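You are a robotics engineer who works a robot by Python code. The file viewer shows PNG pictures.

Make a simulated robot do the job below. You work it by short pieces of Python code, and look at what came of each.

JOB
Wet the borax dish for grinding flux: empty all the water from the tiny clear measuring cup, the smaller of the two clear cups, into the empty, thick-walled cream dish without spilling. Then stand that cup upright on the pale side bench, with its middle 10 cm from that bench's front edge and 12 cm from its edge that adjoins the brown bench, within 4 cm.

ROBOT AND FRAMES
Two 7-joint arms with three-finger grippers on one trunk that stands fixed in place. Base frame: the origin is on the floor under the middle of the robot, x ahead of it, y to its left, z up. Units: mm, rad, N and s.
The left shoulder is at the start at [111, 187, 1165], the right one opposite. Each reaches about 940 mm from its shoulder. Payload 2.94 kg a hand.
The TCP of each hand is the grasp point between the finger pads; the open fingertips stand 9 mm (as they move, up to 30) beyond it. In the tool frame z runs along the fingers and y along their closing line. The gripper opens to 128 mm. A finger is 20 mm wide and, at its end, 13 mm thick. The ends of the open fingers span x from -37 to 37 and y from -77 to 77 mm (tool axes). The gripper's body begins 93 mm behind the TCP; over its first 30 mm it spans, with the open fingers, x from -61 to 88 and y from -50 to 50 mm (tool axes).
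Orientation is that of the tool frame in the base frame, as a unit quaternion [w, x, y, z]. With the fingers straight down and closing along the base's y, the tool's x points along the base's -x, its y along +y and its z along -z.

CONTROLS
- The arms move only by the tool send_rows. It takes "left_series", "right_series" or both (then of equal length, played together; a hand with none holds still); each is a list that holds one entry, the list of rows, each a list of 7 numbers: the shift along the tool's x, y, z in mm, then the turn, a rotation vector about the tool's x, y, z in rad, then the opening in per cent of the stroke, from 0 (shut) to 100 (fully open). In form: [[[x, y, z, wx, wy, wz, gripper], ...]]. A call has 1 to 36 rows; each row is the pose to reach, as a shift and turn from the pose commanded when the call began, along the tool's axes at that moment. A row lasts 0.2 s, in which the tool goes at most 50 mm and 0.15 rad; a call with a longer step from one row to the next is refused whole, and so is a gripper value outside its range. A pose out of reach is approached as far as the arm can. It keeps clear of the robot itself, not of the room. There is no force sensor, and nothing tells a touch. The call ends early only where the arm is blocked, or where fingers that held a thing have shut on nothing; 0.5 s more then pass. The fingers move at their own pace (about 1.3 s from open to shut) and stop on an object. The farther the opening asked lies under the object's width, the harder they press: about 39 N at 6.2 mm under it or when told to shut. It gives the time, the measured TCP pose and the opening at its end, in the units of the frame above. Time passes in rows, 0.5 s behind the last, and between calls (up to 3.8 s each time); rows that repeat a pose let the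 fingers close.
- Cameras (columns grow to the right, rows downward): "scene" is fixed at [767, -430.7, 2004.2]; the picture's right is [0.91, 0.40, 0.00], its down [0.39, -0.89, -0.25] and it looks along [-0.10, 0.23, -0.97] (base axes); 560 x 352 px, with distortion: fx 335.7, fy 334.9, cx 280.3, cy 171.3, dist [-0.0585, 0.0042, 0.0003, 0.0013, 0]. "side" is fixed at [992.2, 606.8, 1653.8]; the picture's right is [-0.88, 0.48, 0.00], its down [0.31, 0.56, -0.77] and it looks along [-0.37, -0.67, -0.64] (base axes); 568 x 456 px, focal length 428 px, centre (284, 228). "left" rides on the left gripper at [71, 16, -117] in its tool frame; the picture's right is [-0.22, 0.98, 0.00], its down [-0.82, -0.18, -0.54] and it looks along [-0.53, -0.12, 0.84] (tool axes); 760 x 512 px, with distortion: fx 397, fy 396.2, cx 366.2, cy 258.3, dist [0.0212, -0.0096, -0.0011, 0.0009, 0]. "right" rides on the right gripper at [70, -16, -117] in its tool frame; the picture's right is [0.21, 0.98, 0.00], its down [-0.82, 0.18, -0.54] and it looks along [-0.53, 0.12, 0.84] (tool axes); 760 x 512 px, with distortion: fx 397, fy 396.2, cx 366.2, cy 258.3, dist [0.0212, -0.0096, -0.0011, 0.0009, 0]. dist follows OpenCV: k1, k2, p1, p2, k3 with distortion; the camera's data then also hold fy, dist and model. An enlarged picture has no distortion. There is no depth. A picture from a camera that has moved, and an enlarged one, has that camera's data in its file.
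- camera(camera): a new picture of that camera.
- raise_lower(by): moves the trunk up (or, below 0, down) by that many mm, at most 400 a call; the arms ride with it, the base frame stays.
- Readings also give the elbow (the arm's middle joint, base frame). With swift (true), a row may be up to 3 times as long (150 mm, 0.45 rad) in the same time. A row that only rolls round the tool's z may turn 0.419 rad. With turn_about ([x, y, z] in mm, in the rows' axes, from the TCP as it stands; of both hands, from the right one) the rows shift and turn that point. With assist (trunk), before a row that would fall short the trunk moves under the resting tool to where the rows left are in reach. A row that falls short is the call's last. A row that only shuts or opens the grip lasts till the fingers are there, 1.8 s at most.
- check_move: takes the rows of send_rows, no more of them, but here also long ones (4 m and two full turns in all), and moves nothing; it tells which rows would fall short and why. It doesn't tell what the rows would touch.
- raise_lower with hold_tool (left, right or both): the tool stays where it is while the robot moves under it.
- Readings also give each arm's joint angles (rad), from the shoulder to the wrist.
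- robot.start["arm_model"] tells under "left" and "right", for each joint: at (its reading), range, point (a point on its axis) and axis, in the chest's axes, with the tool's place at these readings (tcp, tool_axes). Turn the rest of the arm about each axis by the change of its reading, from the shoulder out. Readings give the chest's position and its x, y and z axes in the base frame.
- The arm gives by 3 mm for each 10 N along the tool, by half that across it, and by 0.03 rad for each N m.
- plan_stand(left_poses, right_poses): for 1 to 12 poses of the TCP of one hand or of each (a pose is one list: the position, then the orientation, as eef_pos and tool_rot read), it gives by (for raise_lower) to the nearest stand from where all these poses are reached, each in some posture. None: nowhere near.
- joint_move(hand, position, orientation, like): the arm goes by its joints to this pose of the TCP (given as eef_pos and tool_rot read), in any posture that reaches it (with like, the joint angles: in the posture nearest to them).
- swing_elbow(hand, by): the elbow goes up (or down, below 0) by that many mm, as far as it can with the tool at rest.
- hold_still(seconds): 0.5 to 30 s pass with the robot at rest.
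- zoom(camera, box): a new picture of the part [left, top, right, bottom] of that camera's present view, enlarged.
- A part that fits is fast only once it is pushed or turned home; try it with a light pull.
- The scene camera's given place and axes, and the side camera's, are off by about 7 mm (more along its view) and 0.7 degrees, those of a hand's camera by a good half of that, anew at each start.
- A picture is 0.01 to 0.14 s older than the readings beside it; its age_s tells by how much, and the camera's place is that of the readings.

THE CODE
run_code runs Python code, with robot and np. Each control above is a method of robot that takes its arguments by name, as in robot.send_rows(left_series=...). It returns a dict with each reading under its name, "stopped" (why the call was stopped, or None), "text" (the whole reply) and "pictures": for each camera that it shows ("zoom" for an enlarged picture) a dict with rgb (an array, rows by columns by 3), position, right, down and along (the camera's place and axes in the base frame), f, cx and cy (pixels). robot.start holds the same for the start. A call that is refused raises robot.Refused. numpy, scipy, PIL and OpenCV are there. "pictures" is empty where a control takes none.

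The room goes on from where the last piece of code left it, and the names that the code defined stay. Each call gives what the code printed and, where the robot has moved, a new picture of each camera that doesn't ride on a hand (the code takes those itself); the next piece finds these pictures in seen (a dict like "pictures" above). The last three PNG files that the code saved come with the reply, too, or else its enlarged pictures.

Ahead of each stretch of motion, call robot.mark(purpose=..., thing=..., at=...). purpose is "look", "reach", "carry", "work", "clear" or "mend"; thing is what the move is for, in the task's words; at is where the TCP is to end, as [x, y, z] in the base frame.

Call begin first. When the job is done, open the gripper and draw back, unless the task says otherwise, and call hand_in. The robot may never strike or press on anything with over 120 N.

Request:
begin()

```text
The code runs in /workdir/runs/start0.
clock: 0.0
left_eef_pos: [413.2, 23.9, 1260.0]
left_tool_rot: [0.0, 0.0, 1.0, -0.001]
left_width: 127.8
left_joint angles: [2.574, 1.04, -1.044, 1.829, 2.253, -1.96, 1.581]
left_elbow: [389.1, 329.5, 1352.7]
right_eef_pos: [446.9, -381.4, 1212.1]
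right_tool_rot: [0.0, 0.0, 1.0, 0.0]
right_width: 128.1
right_joint angles: [0.754, 2.126, 0.271, 1.717, 2.173, -1.897, 0.482]
right_elbow: [156.4, -505.8, 1326.5]
trunk travel left (down, up): [-356.0, 191.0]
chest position: [64.2, -0.3, 1148.4]
chest axes: [[0.8511, 0.0, -0.5251], [0.0, 1.0, 0.0], [0.5251, 0.0, 0.8511]]
at 0 s; pictures: scene, side
```

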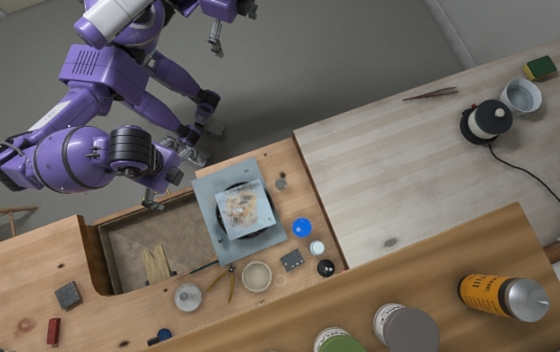

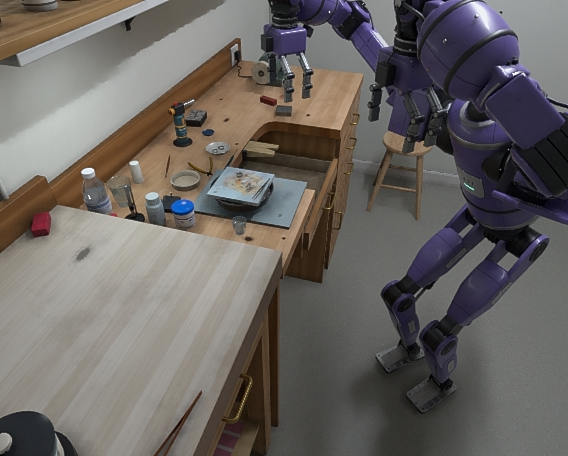

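```python
from PIL import Image
import cv2
print(robot.start.keys())
for k,v in robot.start.items():
    if k not in('pictures',): print(k, v)
for k,v in robot.start['pictures'].items(): print(k,{a:b for a,b in v.items() if a!='rgb'})
r1=robot.zoom(camera='scene',box=[200,140,360,310])
r2=robot.zoom(camera='side',box=[70,130,310,290])
for r in (r1,r2):
    print({a:(b if a!='rgb' else b.shape) for a,b in r['pictures']['zoom'].items()})
```

```text
dict_keys(['stopped', 'text', 'clock', 'left_eef_pos', 'left_tool_rot', 'left_width', 'left_joint angles', 'left_elbow', 'right_eef_pos', 'right_tool_rot', 'right_width', 'right_joint angles', 'right_elbow', 'trunk travel left (down, up)', 'chest position', 'chest axes', 'pictures', 'arm_model'])
stopped None
text clock: 0.0
left_eef_pos: [413.2, 23.9, 1260.0]
left_tool_rot: [0.0, 0.0, 1.0, -0.001]
left_width: 127.8
left_joint angles: [2.574, 1.04, -1.044, 1.829, 2.253, -1.96, 1.581]
left_elbow: [389.1, 329.5, 1352.7]
right_eef_pos: [446.9, -381.4, 1212.1]
right_tool_rot: [0.0, 0.0, 1.0, 0.0]
right_width: 128.1
right_joint angles: [0.754, 2.126, 0.271, 1.717, 2.173, -1.897, 0.482]
right_elbow: [156.4, -505.8, 1326.5]
trunk travel left (down, up): [-356.0, 191.0]
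chest position: [64.2, -0.3, 1148.4]
chest axes: [[0.8511, 0.0, -0.5251], [0.0, 1.0, 0.0], [0.5251, 0.0, 0.8511]]
clock 0.0
left_eef_pos [413.2, 23.9, 1260.0]
left_tool_rot [0.0, 0.0, 1.0, -0.001]
left_width 127.8
left_joint angles [2.574, 1.04, -1.044, 1.829, 2.253, -1.96, 1.581]
left_elbow [389.1, 329.5, 1352.7]
right_eef_pos [446.9, -381.4, 1212.1]
right_tool_rot [0.0, 0.0, 1.0, 0.0]
right_width 128.1
right_joint angles [0.754, 2.126, 0.271, 1.717, 2.173, -1.897, 0.482]
right_elbow [156.4, -505.8, 1326.5]
trunk travel left (down, up) [-356.0, 191.0]
chest position [64.2, -0.3, 1148.4]
chest axes [[0.8511, 0.0, -0.5251], [0.0, 1.0, 0.0], [0.5251, 0.0, 0.8511]]
arm_model {'left': {'at': [2.57401, 1.04039, -1.04423, 1.82876, 2.25339, -1.96, 1.58214], 'range': [[-1.15192, 2.96706], [-0.40143, 2.56563], [-2.56563, 2.56563], [0.03491, 2.51327], [-2.86234, 2.86234], [-2.00713, 2.00713], [-3.00197, 3.00197]], 'point': [[20.0, 125.6, 0.0], [31.6, 186.8, 38.0], [74.9, 237.1, 124.7], [172.6, 328.3, 343.9], [161.4, 236.1, 406.4], [113.9, 24.9, 479.3], [142.8, 24.8, 432.5]], 'axis': [[0.0, -0.9553, -0.2955], [-0.8432, -0.1589, 0.5136], [-0.3969, -0.4604, -0.794], [0.9112, -0.3015, -0.2806], [0.2078, 0.9248, -0.3188], [-0.8508, 0.01, -0.5254], [-0.5255, 0.001, 0.8508]], 'slides': [False, False, False, False, False, False, False], 'tcp': [239.0, 24.6, 276.8], 'tool_axes': [[-0.8508, -0.0013, -0.5255], [-0.0006, 1.0, -0.0016], [0.5255, -0.001, -0.8508]]}, 'right': {'at': [0.75381, 2.12616, 0.2707, 1.71793, 2.17328, -1.89787, 0.48258], 'range': [[-1.15192, 2.96706], [-0.40143, 2.56563], [-2.56563, 2.56563], [0.03491, 2.51327], [-2.86234, 2.86234], [-2.00713, 2.00713], [-3.00197, 3.00197]], 'point': [[20.0, -125.6, 0.0], [34.8, -196.9, 5.6], [15.9, -291.9, 56.0], [-11.7, -503.7, 198.4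], [44.0, -481.9, 293.1], [168.5, -381.6, 456.2], [197.4, -381.6, 409.4]], 'axis': [[0.0, -0.9553, 0.2955], [-0.7291, -0.2023, -0.6538], [-0.1728, -0.87, 0.4618], [-0.8331, 0.3793, 0.4027], [0.5451, 0.4392, 0.7141], [0.3947, -0.8859, 0.2436], [0.5253, 0.0, -0.8509]], 'slides': [False, False, False, False, False, False, False], 'tcp': [293.5, -381.6, 253.7], 'tool_axes': [[-0.8509, 0.0002, -0.5253], [0.0001, 1.0, 0.0001], [0.5253, 0.0, -0.8509]]}}
scene {'position': array([ 767. , -430.7, 2004.2]), 'right': array([0.9147, 0.404 , 0.    ]), 'down': array([ 0.3911, -0.8854, -0.251 ]), 'along': array([-0.1014,  0.2296, -0.968 ]), 'f': 335.7, 'cx': 280.3, 'cy': 171.3, 'fy': 334.9, 'dist': array([-0.0585,  0.0042,  0.0003,  0.0013,  0.    ]), 'model': 'radial', 'age_s': 0.043}
right {'position': array([ 377.4, -397.9, 1328.3]), 'right': array([-2.142e-01,  9.768e-01,  7.000e-04]), 'down': array([0.8215, 0.1797, 0.5412]), 'along': array([ 0.5285,  0.1164, -0.8409]), 'f': 397.0, 'cx': 366.2, 'cy': 258.3, 'fy': 396.2, 'dist': array([ 0.0212, -0.0096, -0.0011,  0.0009,  0.    ]), 'model': 'radial', 'age_s': 0.029}
left {'position': array([ 341.5,   40.1, 1376.1]), 'right': array([ 0.2123,  0.9772, -0.0015]), 'down': array([ 0.8224, -0.1779,  0.5403]), 'along': array([ 0.5277, -0.116 , -0.8415]), 'f': 397.0, 'cx': 366.2, 'cy': 258.3, 'fy': 396.2, 'dist': array([ 0.0212, -0.0096, -0.0011,  0.0009,  0.    ]), 'model': 'radial', 'age_s': 0.043}
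side {'position': array([ 992.2,  606.8, 1653.8]), 'right': array([-0.8779,  0.4788,  0.    ]), 'down': array([ 0.3065,  0.562 , -0.7682]), 'along': array([-0.3678, -0.6744, -0.6402]), 'f': 427.5, 'cx': 284.0, 'cy': 228.0, 'age_s': 0.038}
{'position': array([ 767. , -430.7, 2004.2]), 'right': array([0.9147, 0.404 , 0.    ]), 'down': array([ 0.3911, -0.8854, -0.251 ]), 'along': array([-0.1014,  0.2296, -0.968 ]), 'f': 681.2, 'cx': 280.9, 'cy': 63.9, 'age_s': 0.043, 'rgb': (350, 560, 3)}
{'position': array([ 992.2,  606.8, 1653.8]), 'right': array([-0.8779,  0.4788,  0.    ]), 'down': array([ 0.3065,  0.562 , -0.7682]), 'along': array([-0.3678, -0.6744, -0.6402]), 'f': 1011.6, 'cx': 506.5, 'cy': 270.6, 'age_s': 0.038, 'rgb': (456, 568, 3)}
at 0 s; pictures: 002_zoom.png, 003_zoom.png
```

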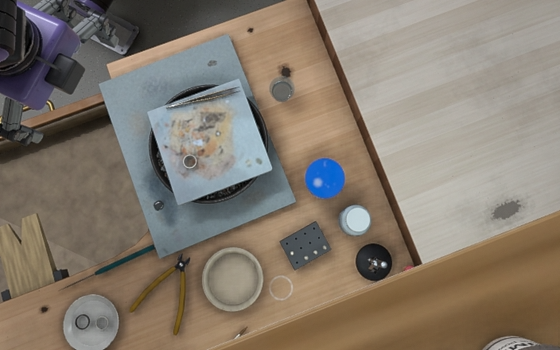

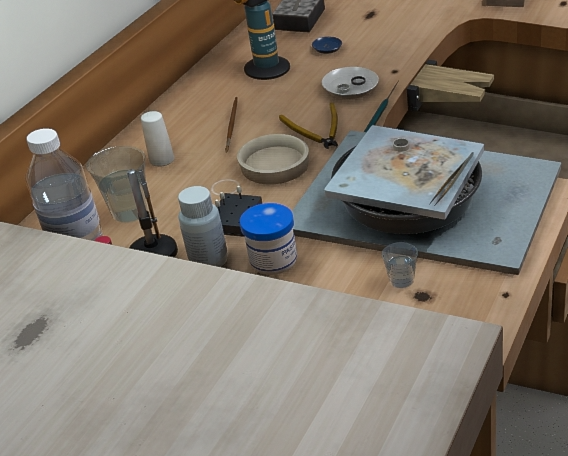

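```python
P={}
def save(name,pic,scale=1):
    P[name]=pic
    im=Image.fromarray(pic['rgb'])
    if scale!=1: im=im.resize((int(im.width*scale),int(im.height*scale)),Image.BICUBIC)
    im.save(name+'.png')
P['z1']=r1['pictures']['zoom'];P['z2']=r2['pictures']['zoom']
save('L0',robot.start['pictures']['left'])
save('R0',robot.start['pictures']['right'])
save('side0',robot.start['pictures']['side'],2)
P['scene0']=robot.start['pictures']['scene']
```

```text
at 0 s; pictures: L0.png, R0.png, side0.png
```

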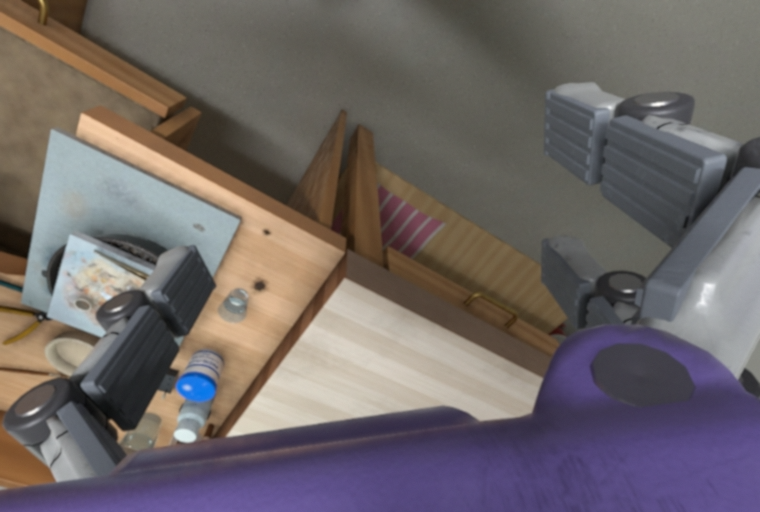

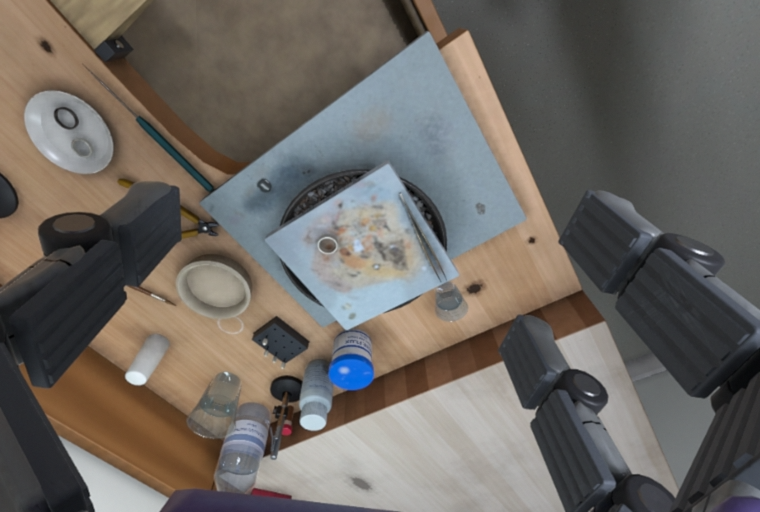

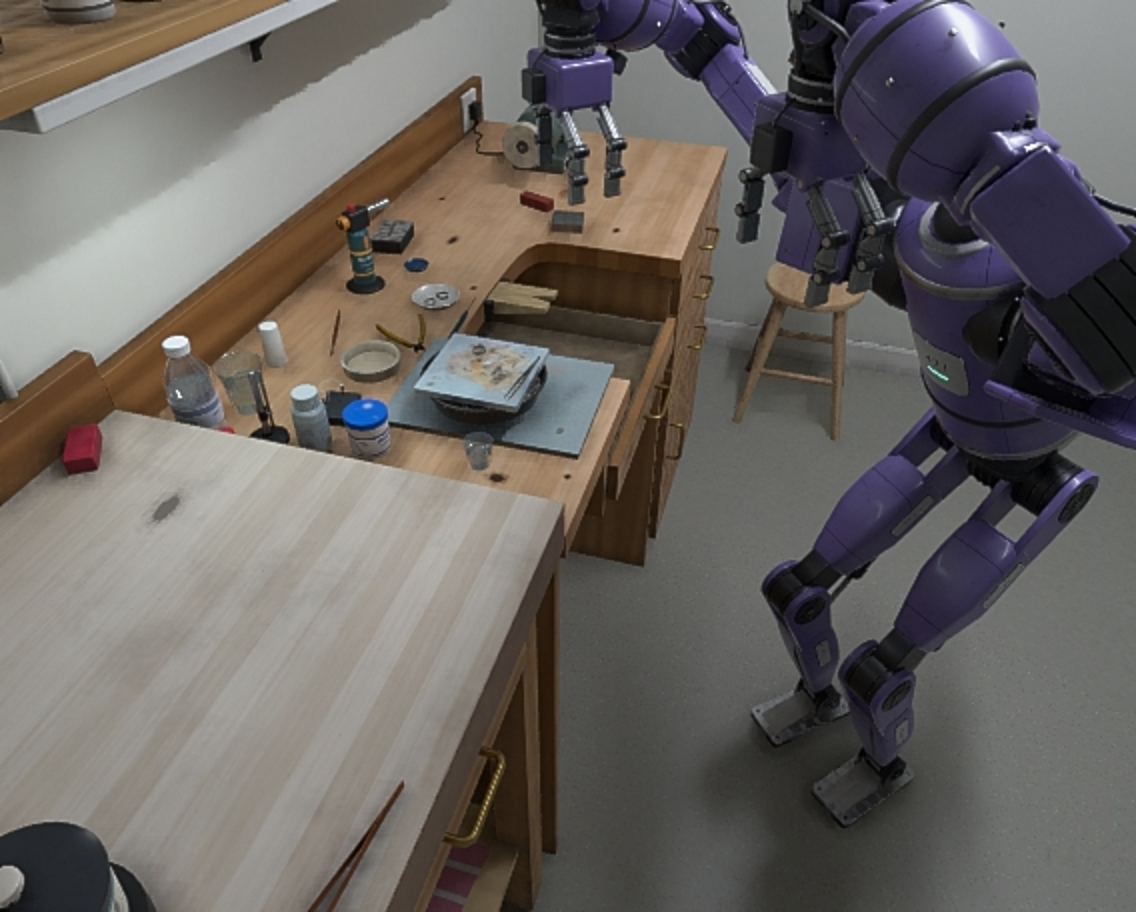

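```python
def Z(name,cam,box,scale=1):
    r=robot.zoom(camera=cam,box=box); save(name,r['pictures']['zoom'],scale); return P[name]
def ray(pic,u,v):
    if isinstance(pic,str): pic=P[pic]
    f=pic['f'];fy=pic.get('fy',f)
    if 'dist' in pic:
        K=np.array([[f,0,pic['cx']],[0,fy,pic['cy']],[0,0,1]])
        x,y=cv2.undistortPoints(np.array([[[u,v]]],float),K,np.array(pic['dist'],float))[0,0]
    else: x,y=(u-pic['cx'])/f,(v-pic['cy'])/fy
    d=x*np.array(pic['right'])+y*np.array(pic['down'])+np.array(pic['along'])
    return np.array(pic['position'],float),d/np.linalg.norm(d)
def onz(pic,u,v,z):
    o,d=ray(pic,u,v); return o+d*(z-o[2])/d[2]
def tri(*obs):
    A=np.zeros((3,3));b=np.zeros(3);rs=[ray(*o) for o in obs]
    for o,d in rs:
        M=np.eye(3)-np.outer(d,d);A+=M;b+=M@o
    p=np.linalg.solve(A,b)
    return p.round(1),[round(float(np.linalg.norm(np.cross(p-o,d))),1) for o,d in rs]
def proj(pic,p):
    if isinstance(pic,str): pic=P[pic]
    p=np.atleast_2d(np.array(p,float))-pic['position']
    q=np.stack([p@pic['right'],p@pic['down'],p@pic['along']],1)
    f=pic['f'];fy=pic.get('fy',f)
    K=np.array([[f,0,pic['cx']],[0,fy,pic['cy']],[0,0,1]])
    uv,_=cv2.projectPoints(q,np.zeros(3),np.zeros(3),K,np.array(pic.get('dist',np.zeros(5)),float))
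    return uv[:,0]
Z('cup_side','side',[215,205,265,245],1.5)
Z('cup_L','left',[195,275,285,335])
Z('cup_R','right',[405,270,495,330])
```

```text
at 0 s; pictures: cup_side.png, cup_L.png, cup_R.png
```

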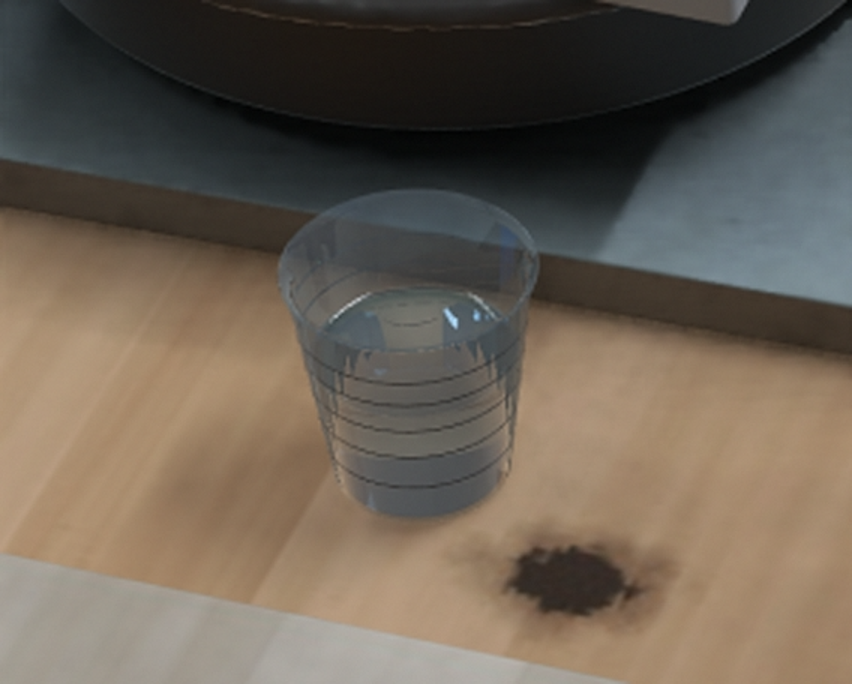

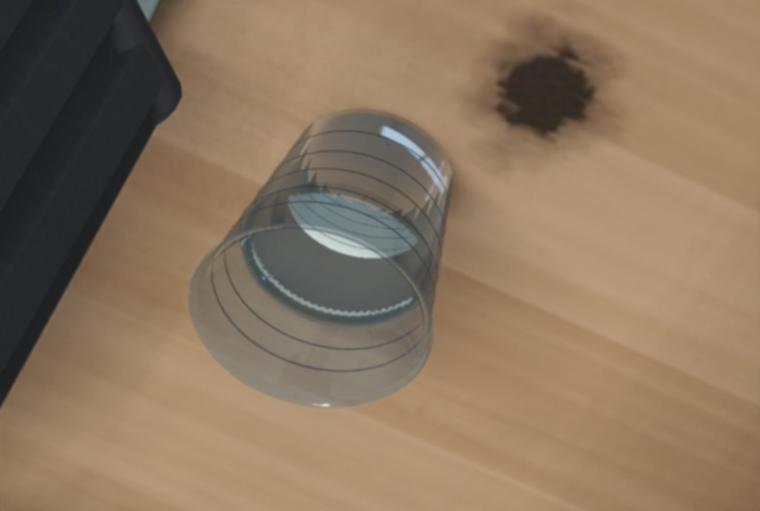

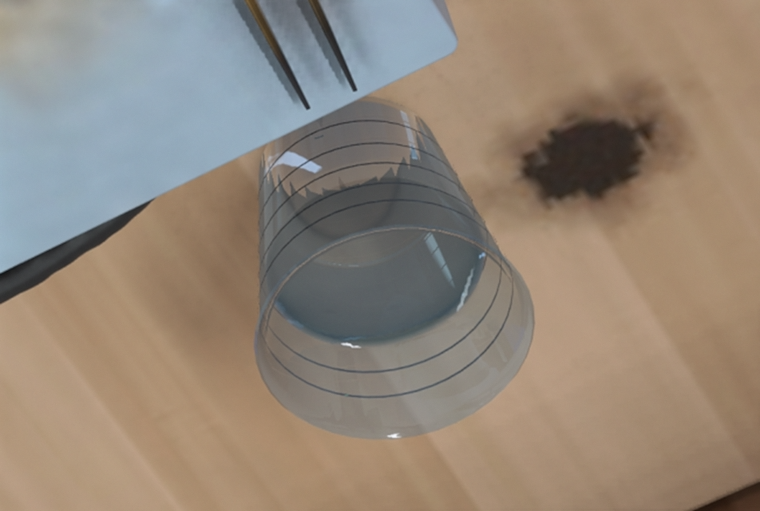

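```python
print('knot',tri(('cup_side',568/1.5,580/1.5),('cup_L',545,93),('cup_R',583,160)))
print('knot LR',tri(('cup_L',545,93),('cup_R',583,160)))
print('rim',tri(('cup_side',409/1.5,270/1.5),('cup_L',311,315),('cup_R',395,333)))
print('rim LR',tri(('cup_L',311,315),('cup_R',395,333)))
Z('cup_scene','scene',[255,165,311,200],1.5)
Z('dish_R','right',[140,230,320,350])
Z('dish_side','side',[155,155,220,205],1.5)
```

```text
knot (array([ 660.9, -190.8,  900. ]), [4.3, 5.7, 4.2])
knot LR (array([ 655.5, -189.8,  905.2]), [3.7, 3.7])
rim (array([ 669.8, -226.4,  940.7]), [3.8, 5.5, 4.0])
rim LR (array([ 664.7, -225.3,  945.1]), [3.7, 3.7])
at 0 s; pictures: cup_scene.png, dish_R.png, dish_side.png
```

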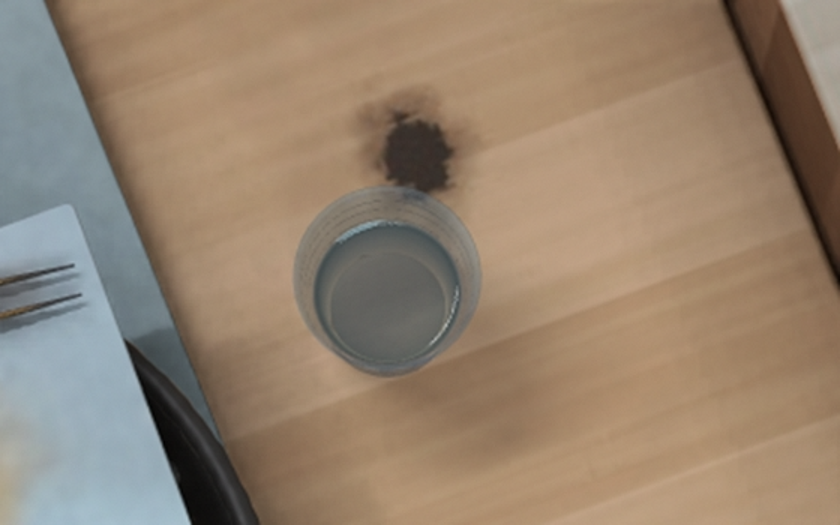

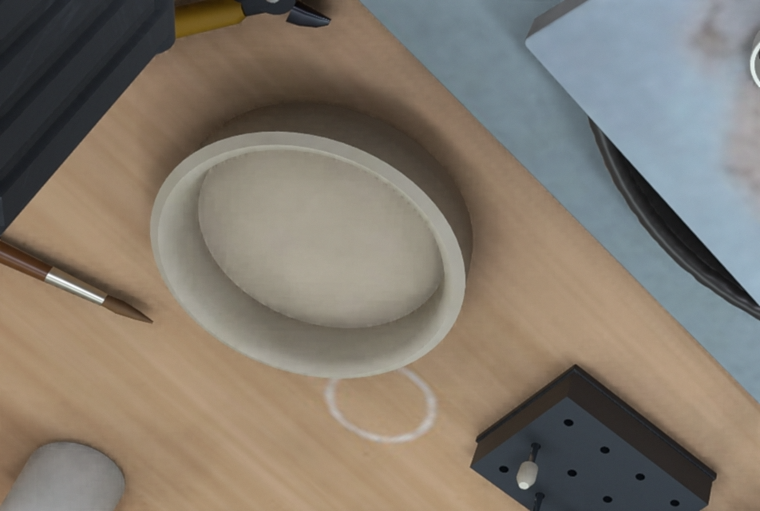

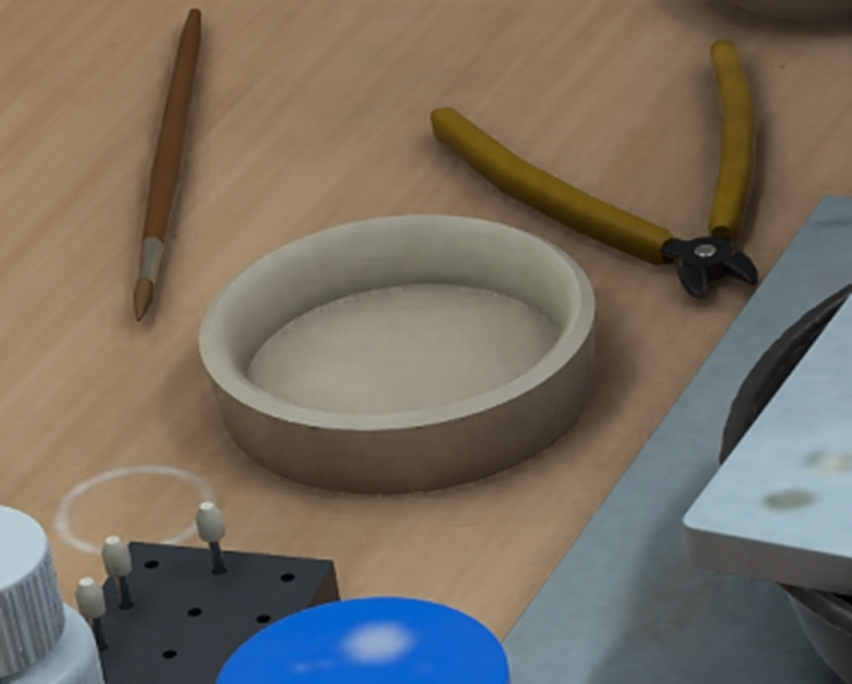

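```python
Z('scA','scene',[235,115,355,190],2)
Z('scB','scene',[220,215,360,303],2)
Z('sdA','side',[215,165,335,285],2)
```

```text
at 0 s; pictures: scA.png, scB.png, sdA.png
```

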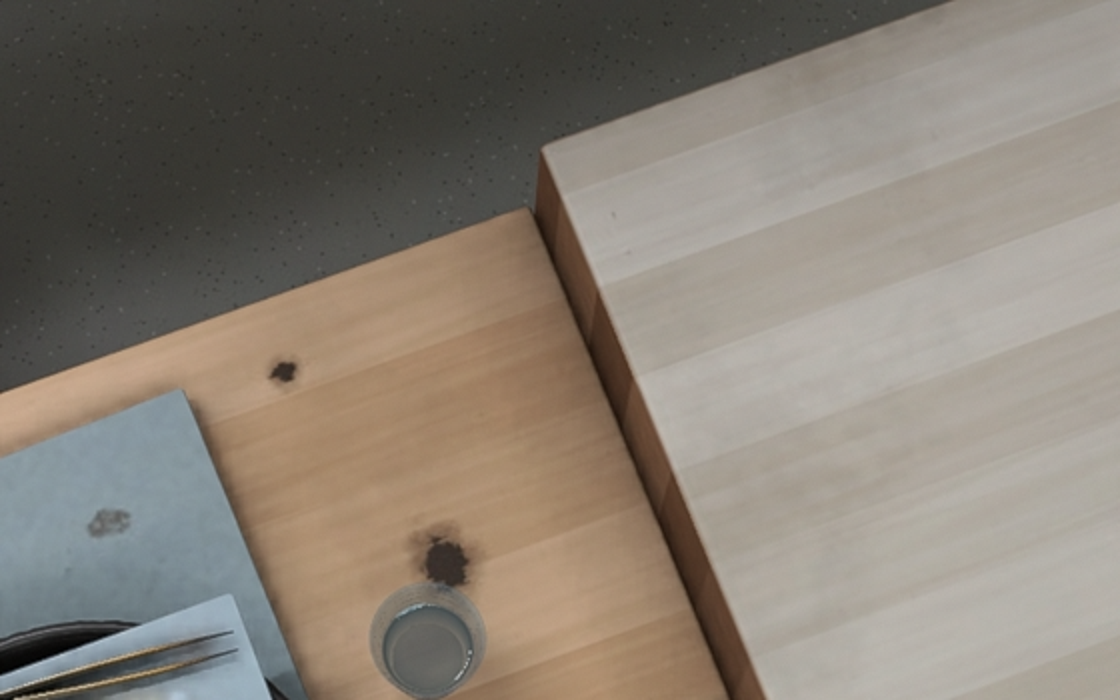

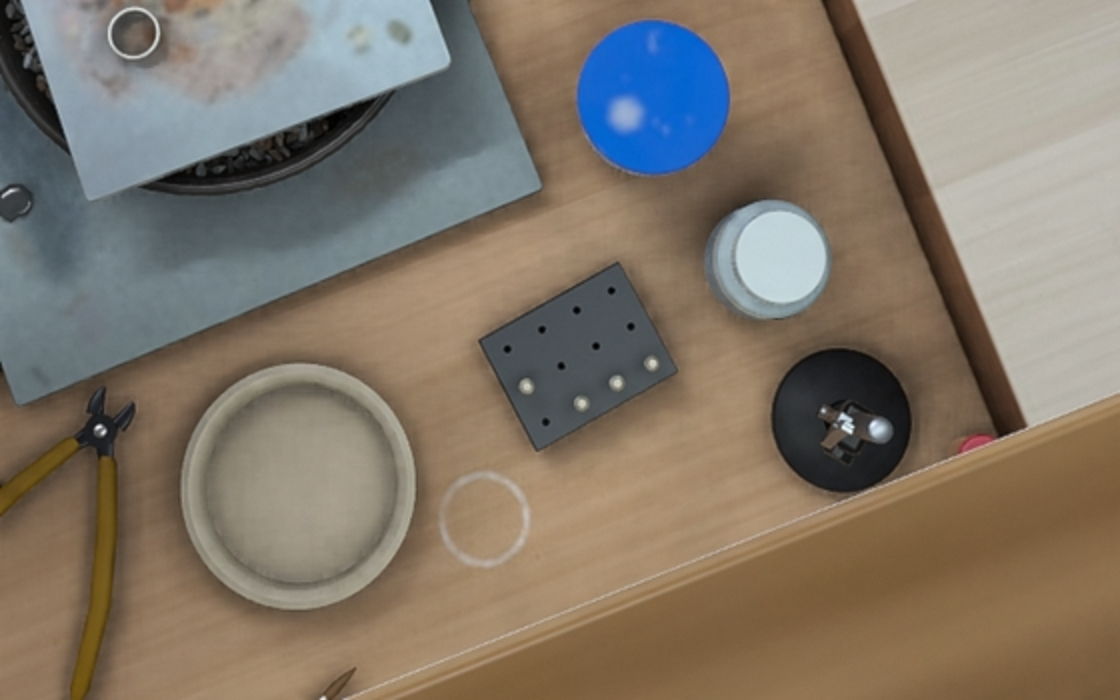

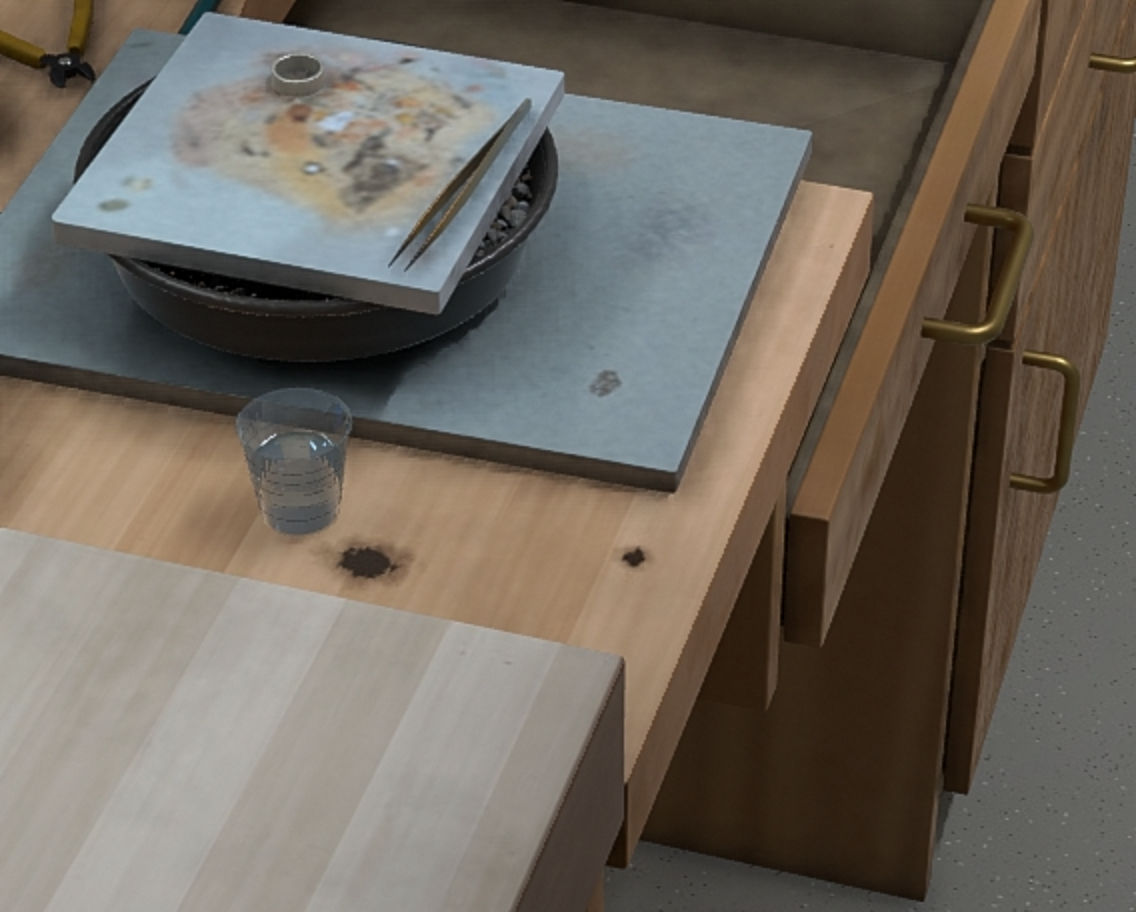

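```python
Z('LA','left',[180,180,400,330],1.5)
Z('RA','right',[400,180,640,340],1.5)
Z('RB','right',[170,300,440,500],1.5)
```

```text
at 0 s; pictures: LA.png, RA.png, RB.png
```

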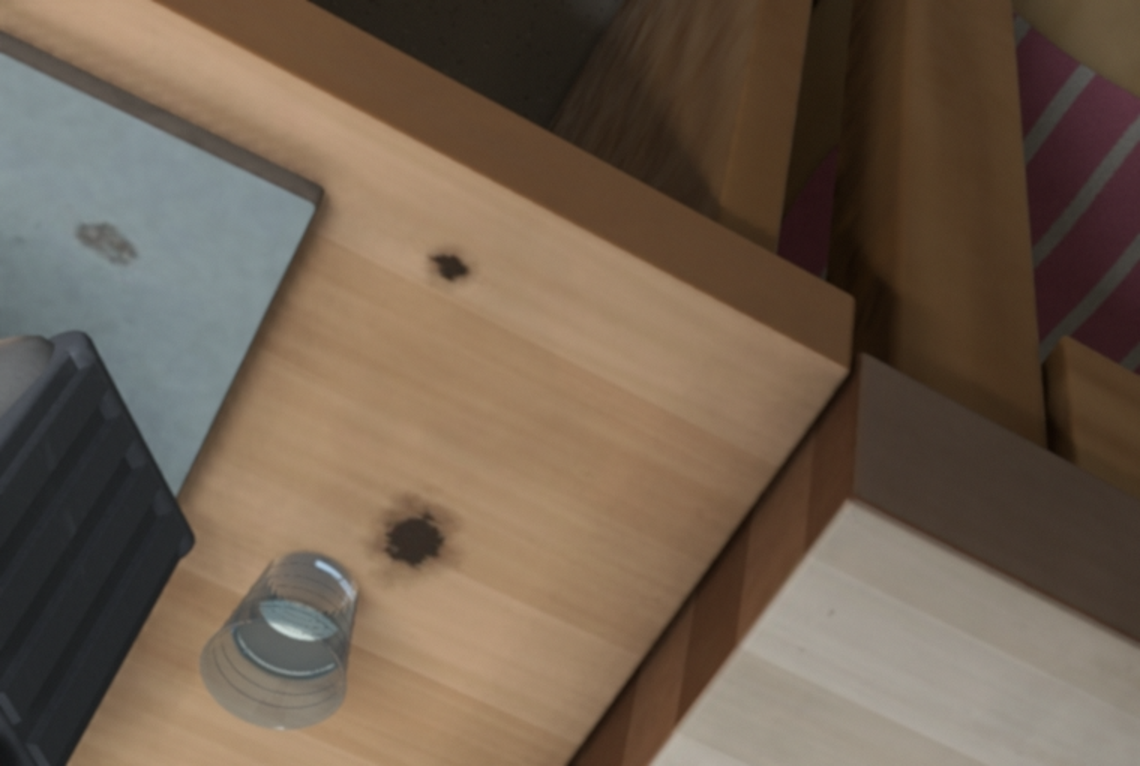

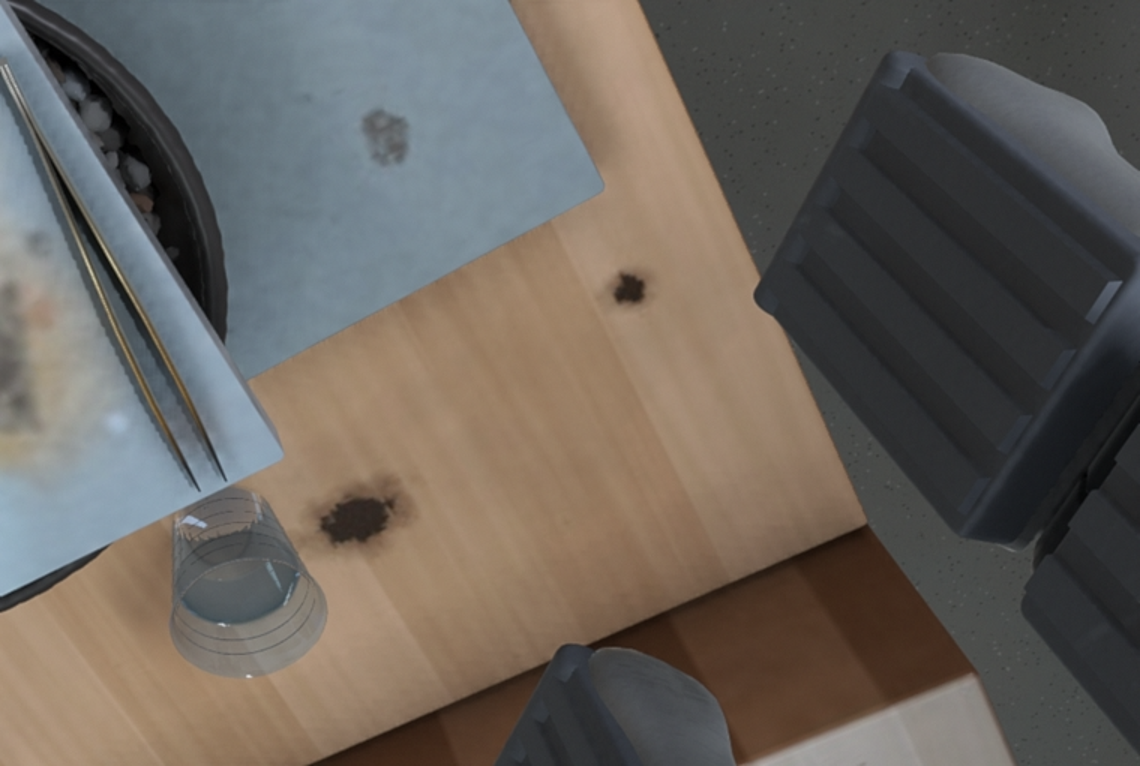

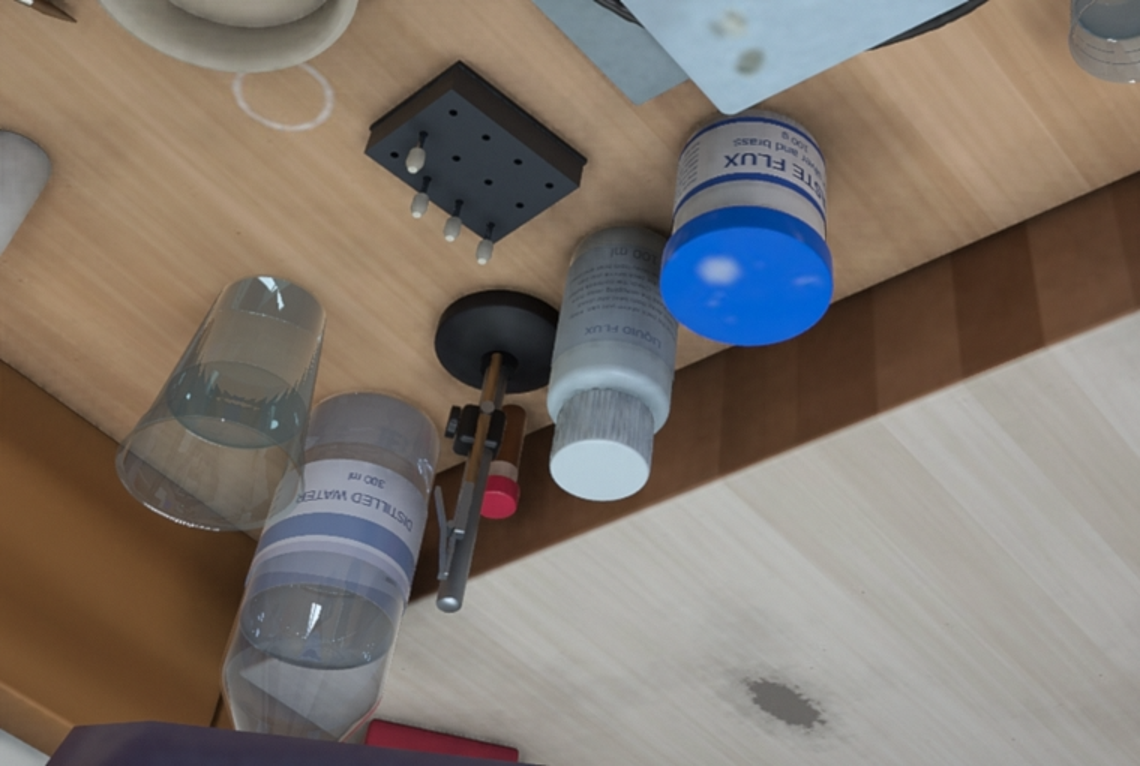

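```python
Z('sdB','side',[65,140,235,276],2)
Z('RC','right',[150,10,540,345],1.5)
Z('scC','scene',[160,140,410,310],2)
```

```text
at 0 s; pictures: sdB.png, RC.png, scC.png
```

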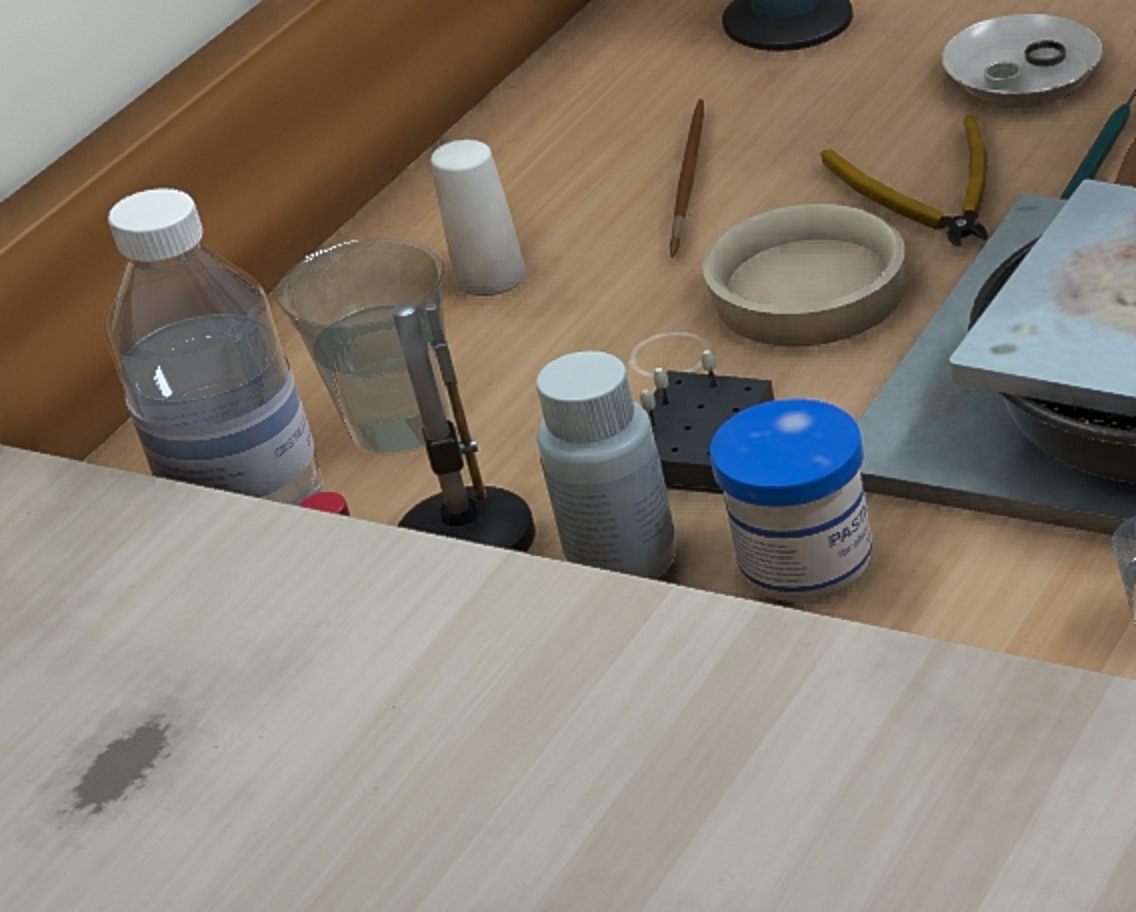

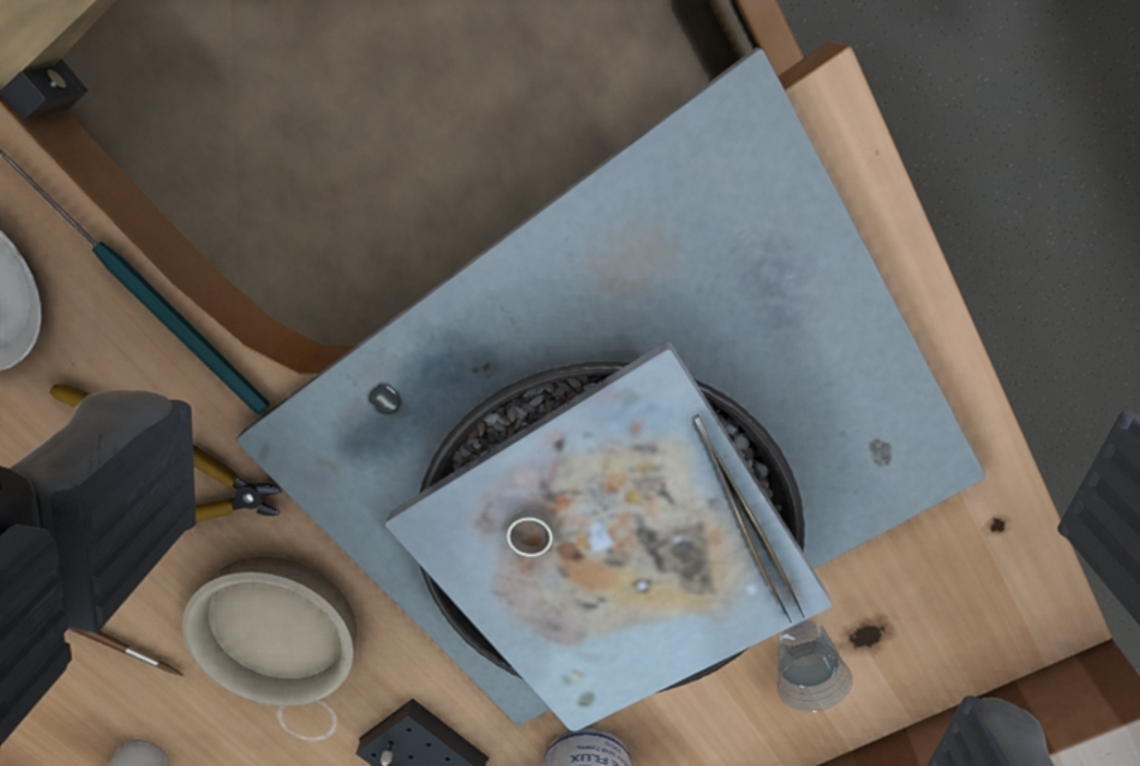

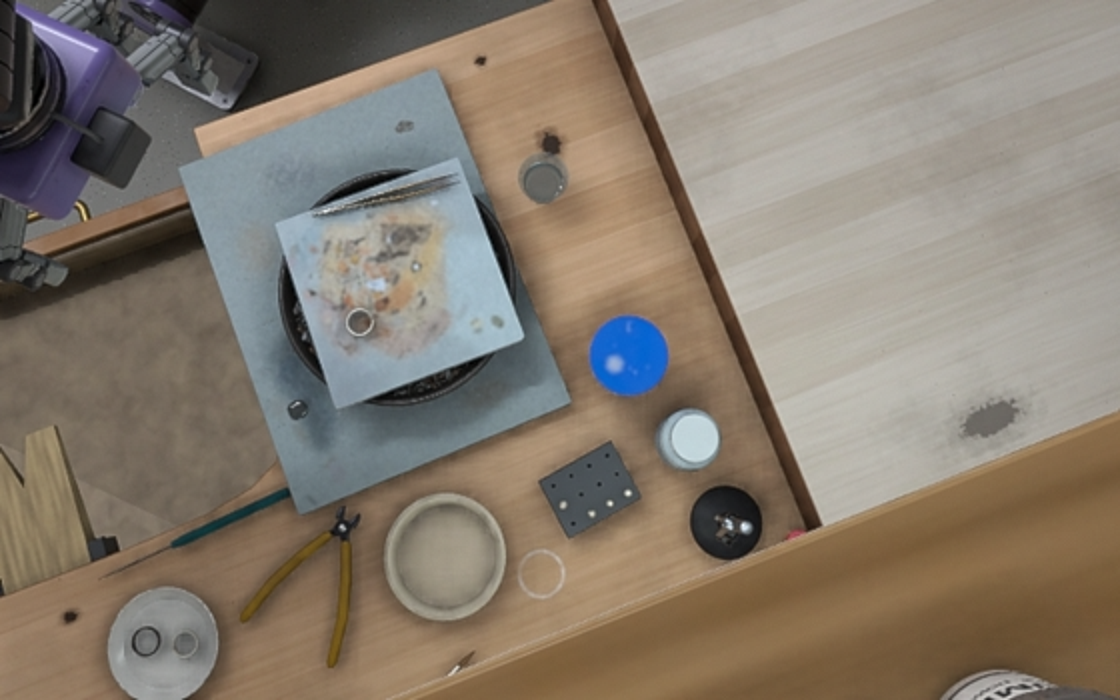

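```python
from scipy.optimize import least_squares
from scipy.spatial.transform import Rotation as Rot
SC={'cup_side':1.5,'cup_scene':1.5,'dish_side':1.5,'scA':2,'scB':2,'sdA':2,'LA':1.5,'RA':1.5,'RB':1.5,'sdB':2,'RC':1.5,'scC':2,'side0':2}
CAM={'cup_side':'side','cup_scene':'scene','dish_side':'side','scA':'scene','scB':'scene','sdA':'side','LA':'left','RA':'right','RB':'right','sdB':'side','RC':'right','scC':'scene','side0':'side','cup_L':'left','cup_R':'right','dish_R':'right','L0':'left','R0':'right','scene0':'scene'}
OBS={
'knot':[('cup_side',568,580),('cup_L',545,93),('cup_R',583,160),('cup_scene',417,155)],
'knot2':[('scA',284,371),('sdA',634,557),('LA',450,267),('RA',629,288)],
'spot':[('scA',109,522),('sdA',605,383),('LA',106,243),('RA',386,137)],
'matc1':[('scA',183,390),('sdA',677,472),('LA',316,205),('RA',605,189)],
'palec':[('scA',543,149),('sdA',622,658),('LA',850,501),('RA',975,674)],
'boardc1':[('scA',231,594),('sdA',439,294),('RA',284,458)],
'boardc2':[('scB',451,66),('sdA',52,219),('RB',727,116)],
'boardc3':[('scB',89,200),('sdA',206,13),('RC',386,523)],
'boardc4':[('scC',276,223),('sdA',563,72),('RC',669,349)],
'matc4':[('scC',179,168),('sdA',811,131),('RC',761,49),('L0',52,131)],
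'matc3':[('scB',19,404),('sdA',133,31),('RC',238,440)],
'ring':[('scB',134,33),('sdA',297,68),('RC',530,537)],
'pivot':[('scB',100,431),('dish_side',706,250),('RC',247,497)],
'brush':[('scB',355,668),('dish_side',139,320),('dish_R',153,322)],
'stain':[('scB',485,519),('dish_side',137,511),('dish_R',381,403)],
'paleknot':[('scC',990,418),('sdB',122,765),('RB',785,703)],
'cuprim':[('cup_side',409,270),('cup_L',311,315),('cup_R',395,333),('cup_scene',387,277)],
'dishrim':[('scB',298,486),('dish_side',398,322),('dish_R',308,254)],
'bluelid':[('scB',654,97),('sdB',787,442),('RB',747,288)],
'fluxcap':[('scB',780,257),('sdB',583,377),('RB',600,470)],
'thirdhand':[('scB',880,430),('sdB',404,312),('RB',449,604)],
'bur1':[('scB',527,385),('dish_side',208,510),('dish_R',525,482)],
'cone':[('sdB',461,152),('R0',136,378)],
'bigcup':[('sdB',360,284),('RB',210,473)],
}
cams=['scene','side','left','right']
def corr(pic,cam,E):
    e=E[cam]; R=np.stack([pic['right'],pic['down'],pic['along']],1)
    R2=R@Rot.from_rotvec(e[3:]).as_matrix()
    q=dict(pic); q['position']=pic['position']+R@e[:3]; q['right'],q['down'],q['along']=R2.T
    return q
def BA(OBS,verbose=True):
    names=list(OBS)
    x0=np.concatenate([np.zeros(24)]+[tri(*[(n,u/SC.get(n,1),v/SC.get(n,1)) for n,u,v in OBS[k]])[0] for k in names])
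    def res(x):
        E={c:x[6*i:6*i+6]*np.array([1,1,1,1e-3,1e-3,1e-3]) for i,c in enumerate(cams)}
        pts=dict(zip(names,x[24:].reshape(-1,3)))
        r=[]
        for c in cams:
            s=1 if c in('scene','side') else .55
            r+=list(E[c]/(s*np.array([4,4,7,.007,.007,.007])))
        Q={n:corr(P[n],CAM[n],E) for n in CAM}
        for k in names:
            for n,u,v in OBS[k]:
                s=SC.get(n,1);q=Q[n]
                d=np.linalg.norm(pts[k]-q['position'])
                r+=list((proj(q,pts[k])[0]-np.array([u,v])/s)/q['f']*d/0.6)
        for k in ('knot2','stain'): r.append((pts[k][2]-pts['knot'][2])/.3)
        for k in ('matc1','matc3','matc4'): r.append((pts[k][2]-pts['spot'][2])/.6)
        r.append((pts['palec'][2]-pts['paleknot'][2])/1)
        return np.array(r)
    s=least_squares(res,x0,loss='soft_l1',f_scale=2)
    x=s.x
    E={c:x[6*i:6*i+6]*np.array([1,1,1,1e-3,1e-3,1e-3]) for i,c in enumerate(cams)}
    pts=dict(zip(names,x[24:].reshape(-1,3)))
    if verbose:
        print('rms',np.sqrt(np.mean(s.fun**2)),np.abs(s.fun).max())
        for c in cams: print(c,E[c][:3].round(1),np.degrees(E[c][3:]).round(2))
        for k in names: print(k,pts[k].round(1))
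        cov=np.linalg.inv(s.jac.T@s.jac); print('sd',np.sqrt(np.diag(cov))[24:27])
    return E,pts
E,pts=BA(OBS)
```

```text
rms 0.5415600654406487 1.7235702755877886
scene [-1.   2.9  2.2] [-0.27 -0.57 -0.69]
side [ 1.1 -1.5 -0.7] [ 0.12  0.26 -0.52]
left [ 0.6  2.  -3.4] [-0.18  0.02  0.2 ]
right [ 0.6 -1.6  4.2] [ 0.22 -0.27 -0.16]
knot [ 657.5 -192.   901.8]
knot2 [ 572.6 -150.1  901.7]
spot [ 541.3 -230.8  912.3]
matc1 [ 543.2 -173.8  911.9]
palec [631.2 -51.2 959.7]
boardc1 [ 601.5 -245.4  965.1]
boardc2 [ 707.7 -351.8  965.8]
boardc3 [ 601.9 -457.7  965.7]
boardc4 [ 495.6 -352.   966.2]
matc4 [ 387.8 -339.8  912.6]
matc3 [ 604.2 -542.2  911.9]
ring [ 590.4 -392.9  973.1]
pivot [ 637.5 -538.5  908.5]
brush [ 769.  -576.3  906. ]
stain [ 792.  -504.7  901.8]
paleknot [1049.9 -260.3  960.5]
cuprim [ 666.6 -227.7  942.4]
dishrim [ 719.2 -523.4  920.4]
bluelid [ 785.  -329.9  965. ]
fluxcap [ 851.5 -367.5  995.7]
thirdhand [ 906.3 -410.2 1018. ]
bur1 [ 785.6 -450.5  933.3]
cone [ 847.6 -605.1  969.6]
bigcup [ 912.6 -505.6  976.8]
sd [2.3657186  1.89938093 3.08559031]
at 0 s; pictures: none, as the robot has not moved
```

```python
def Q(n): return corr(P[n],CAM[n],E)
def oz(n,u,v,z): s=SC.get(n,1); return onz(Q(n),u/s,v/s,z)
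def circ(ps):
    ps=np.array(ps)[:,:2];A=np.c_[2*ps,np.ones(len(ps))];s=np.linalg.lstsq(A,(ps**2).sum(1),rcond=None)[0]
    r=np.sqrt(s[2]+s[0]**2+s[1]**2);return s[:2].round(1),round(r,1),(np.linalg.norm(ps-s[:2],axis=1)-r).round(1)
print('rim scene',circ([oz('cup_scene',u,v,942.4) for u,v in [(293,277),(481,277),(387,185),(320,212),(454,212)]]))
print('rim R',circ([oz('cup_R',u,v,942.4) for u,v in [(254,342),(535,322),(395,438),(410,226),(300,260),(500,395)]]))
print('rim L',circ([oz('cup_L',u,v,942.4) for u,v in [(189,300),(433,325),(322,407),(295,223)]]))
print('rim side',circ([oz('cup_side',u,v,942.4) for u,v in [(278,272),(540,264),(415,188),(400,351)]]))
print('base scene',circ([oz('cup_scene',u,v,902) for u,v in [(329,307),(448,307),(388,249),(388,364)]]))
print('base side',[oz('cup_side',u,v,901.8).round(1) for u,v in [(420,518),(338,480),(510,468)]])
print('base L',[oz('cup_L',u,v,901.8).round(1) for u,v in [(310,124),(360,109),(420,128),(452,172)]])
for z in (922,925,928):
    print(z,'water scene',circ([oz('cup_scene',u,v,z) for u,v in [(315,292),(461,292),(388,220),(388,365)]]), circ([oz('cup_R',u,v,z) for u,v in [(275,300),(310,333),(360,346),(430,332),(470,298),(487,258)]]))
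print('dish outer',circ([oz('scB',u,v,920.4) for u,v in [(181,486),(416,486),(298,363),(298,610)]]))
print('dish outer R',circ([oz('dish_R',u,v,920.4) for u,v in [(150,230),(466,280),(280,131),(340,378)]]))
print('dish inner R',circ([oz('dish_R',u,v,920.4) for u,v in [(159,230),(451,280),(280,144)]]))
print('dish outer side',circ([oz('dish_side',u,v,920.4) for u,v in [(199,340),(596,305),(420,214),(370,430)]]))
print('dish inner side',circ([oz('dish_side',u,v,920.4) for u,v in [(220,340),(579,305),(370,415)]]))
print('dish floor',circ([oz('scB',u,v,906) for u,v in [(204,486),(396,486),(300,383),(300,584)]]))
zp=960
c=pts['palec']
f=[oz('scA',950,0,zp),oz('sdA',503,912,zp),oz('LA',1140,648,zp),oz('side0',385,912,zp),oz('scene0',560,39,zp)]
s=[oz('scA',768,700,zp),oz('scB',1028,425,zp),oz('sdA',0,528,zp),oz('sdB',0,445,zp),oz('RB',1140,308,zp)]
for p in f+s:
    d=p-c;print(p.round(1),np.degrees(np.arctan2(d[1],d[0])).round(2))
save('scene0b',P['scene0'],2)
Z('shelf','side',[0,0,200,160],2);SC['shelf']=2;CAM['shelf']='side'
```

```text
rim scene (array([ 666.5, -227.5]), np.float64(20.3), array([-0., -0., -0.,  0.,  0.]))
rim R (array([ 667. , -227.6]), np.float64(20.4), array([ 0.1,  0.1, -0.2, -0.2,  0.2,  0.2]))
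rim L (array([ 666.8, -228.1]), np.float64(20.4), array([-0., -0.,  0.,  0.]))
rim side (array([ 666.7, -227.6]), np.float64(20.4), array([ 0.,  0., -0., -0.]))
base scene (array([ 665.9, -225.8]), np.float64(13.2), array([ 0.1,  0.1, -0.1, -0.1]))
base side [array([ 672.3, -216.4,  901.8]), array([ 680.1, -231. ,  901.8]), array([ 654.6, -220.9,  901.8])]
base L [array([ 654.9, -235.6,  901.8]), array([ 653.6, -225.6,  901.8]), array([ 659.9, -216.8,  901.8]), array([ 670.5, -214.9,  901.8])]
922 water scene (array([ 666.3, -226.7]), np.float64(16.2), array([-0.1, -0.1,  0.1,  0.1])) (array([ 669.5, -225.6]), np.float64(16.5), array([ 0.1, -0.1, -0.1,  0.1, -0.1,  0. ]))
925 water scene (array([ 666.6, -227.3]), np.float64(16.1), array([-0.1, -0.1,  0.1,  0.1])) (array([ 667.3, -226.9]), np.float64(16.4), array([ 0.1, -0.1, -0.1,  0.1, -0.1,  0. ]))
928 water scene (array([ 666.8, -227.8]), np.float64(16.1), array([-0.1, -0.1,  0.1,  0.1])) (array([ 665.1, -228.1]), np.float64(16.3), array([ 0.1, -0.1, -0. ,  0.1, -0.1,  0. ]))
dish outer (array([ 719.6, -522.8]), np.float64(46.5), array([-0.1, -0.1,  0.1,  0.1]))
dish outer R (array([ 721.1, -523. ]), np.float64(46.5), array([ 0.1,  0.1, -0.1, -0.1]))
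dish inner R (array([ 722.5, -524. ]), np.float64(43.1), array([-0.,  0., -0.]))
dish outer side (array([ 718.7, -525.1]), np.float64(46.6), array([-0.2, -0.2,  0.2,  0.2]))
dish inner side (array([ 717.9, -526.4]), np.float64(42.1), array([ 0., -0.,  0.]))
dish floor (array([ 719.1, -522.9]), np.float64(38.4), array([ 0.,  0., -0., -0.]))
[741.3  60.8 960. ] 45.47
[712.9  27.8 960. ] 44.01
[694.8  13.4 960. ] 45.44
[974.2 293.3 960. ] 45.12
[1386.6  703.6  960. ] 44.98
[ 782.3 -202.2  960. ] -44.98
[ 964.9 -383.6  960. ] -44.89
[ 782.4 -201.6  960. ] -44.84
[1063.3 -481.3  960. ] -44.86
[ 770.7 -192.2  960. ] -45.31
at 0 s; pictures: scene0b.png, shelf.png
```

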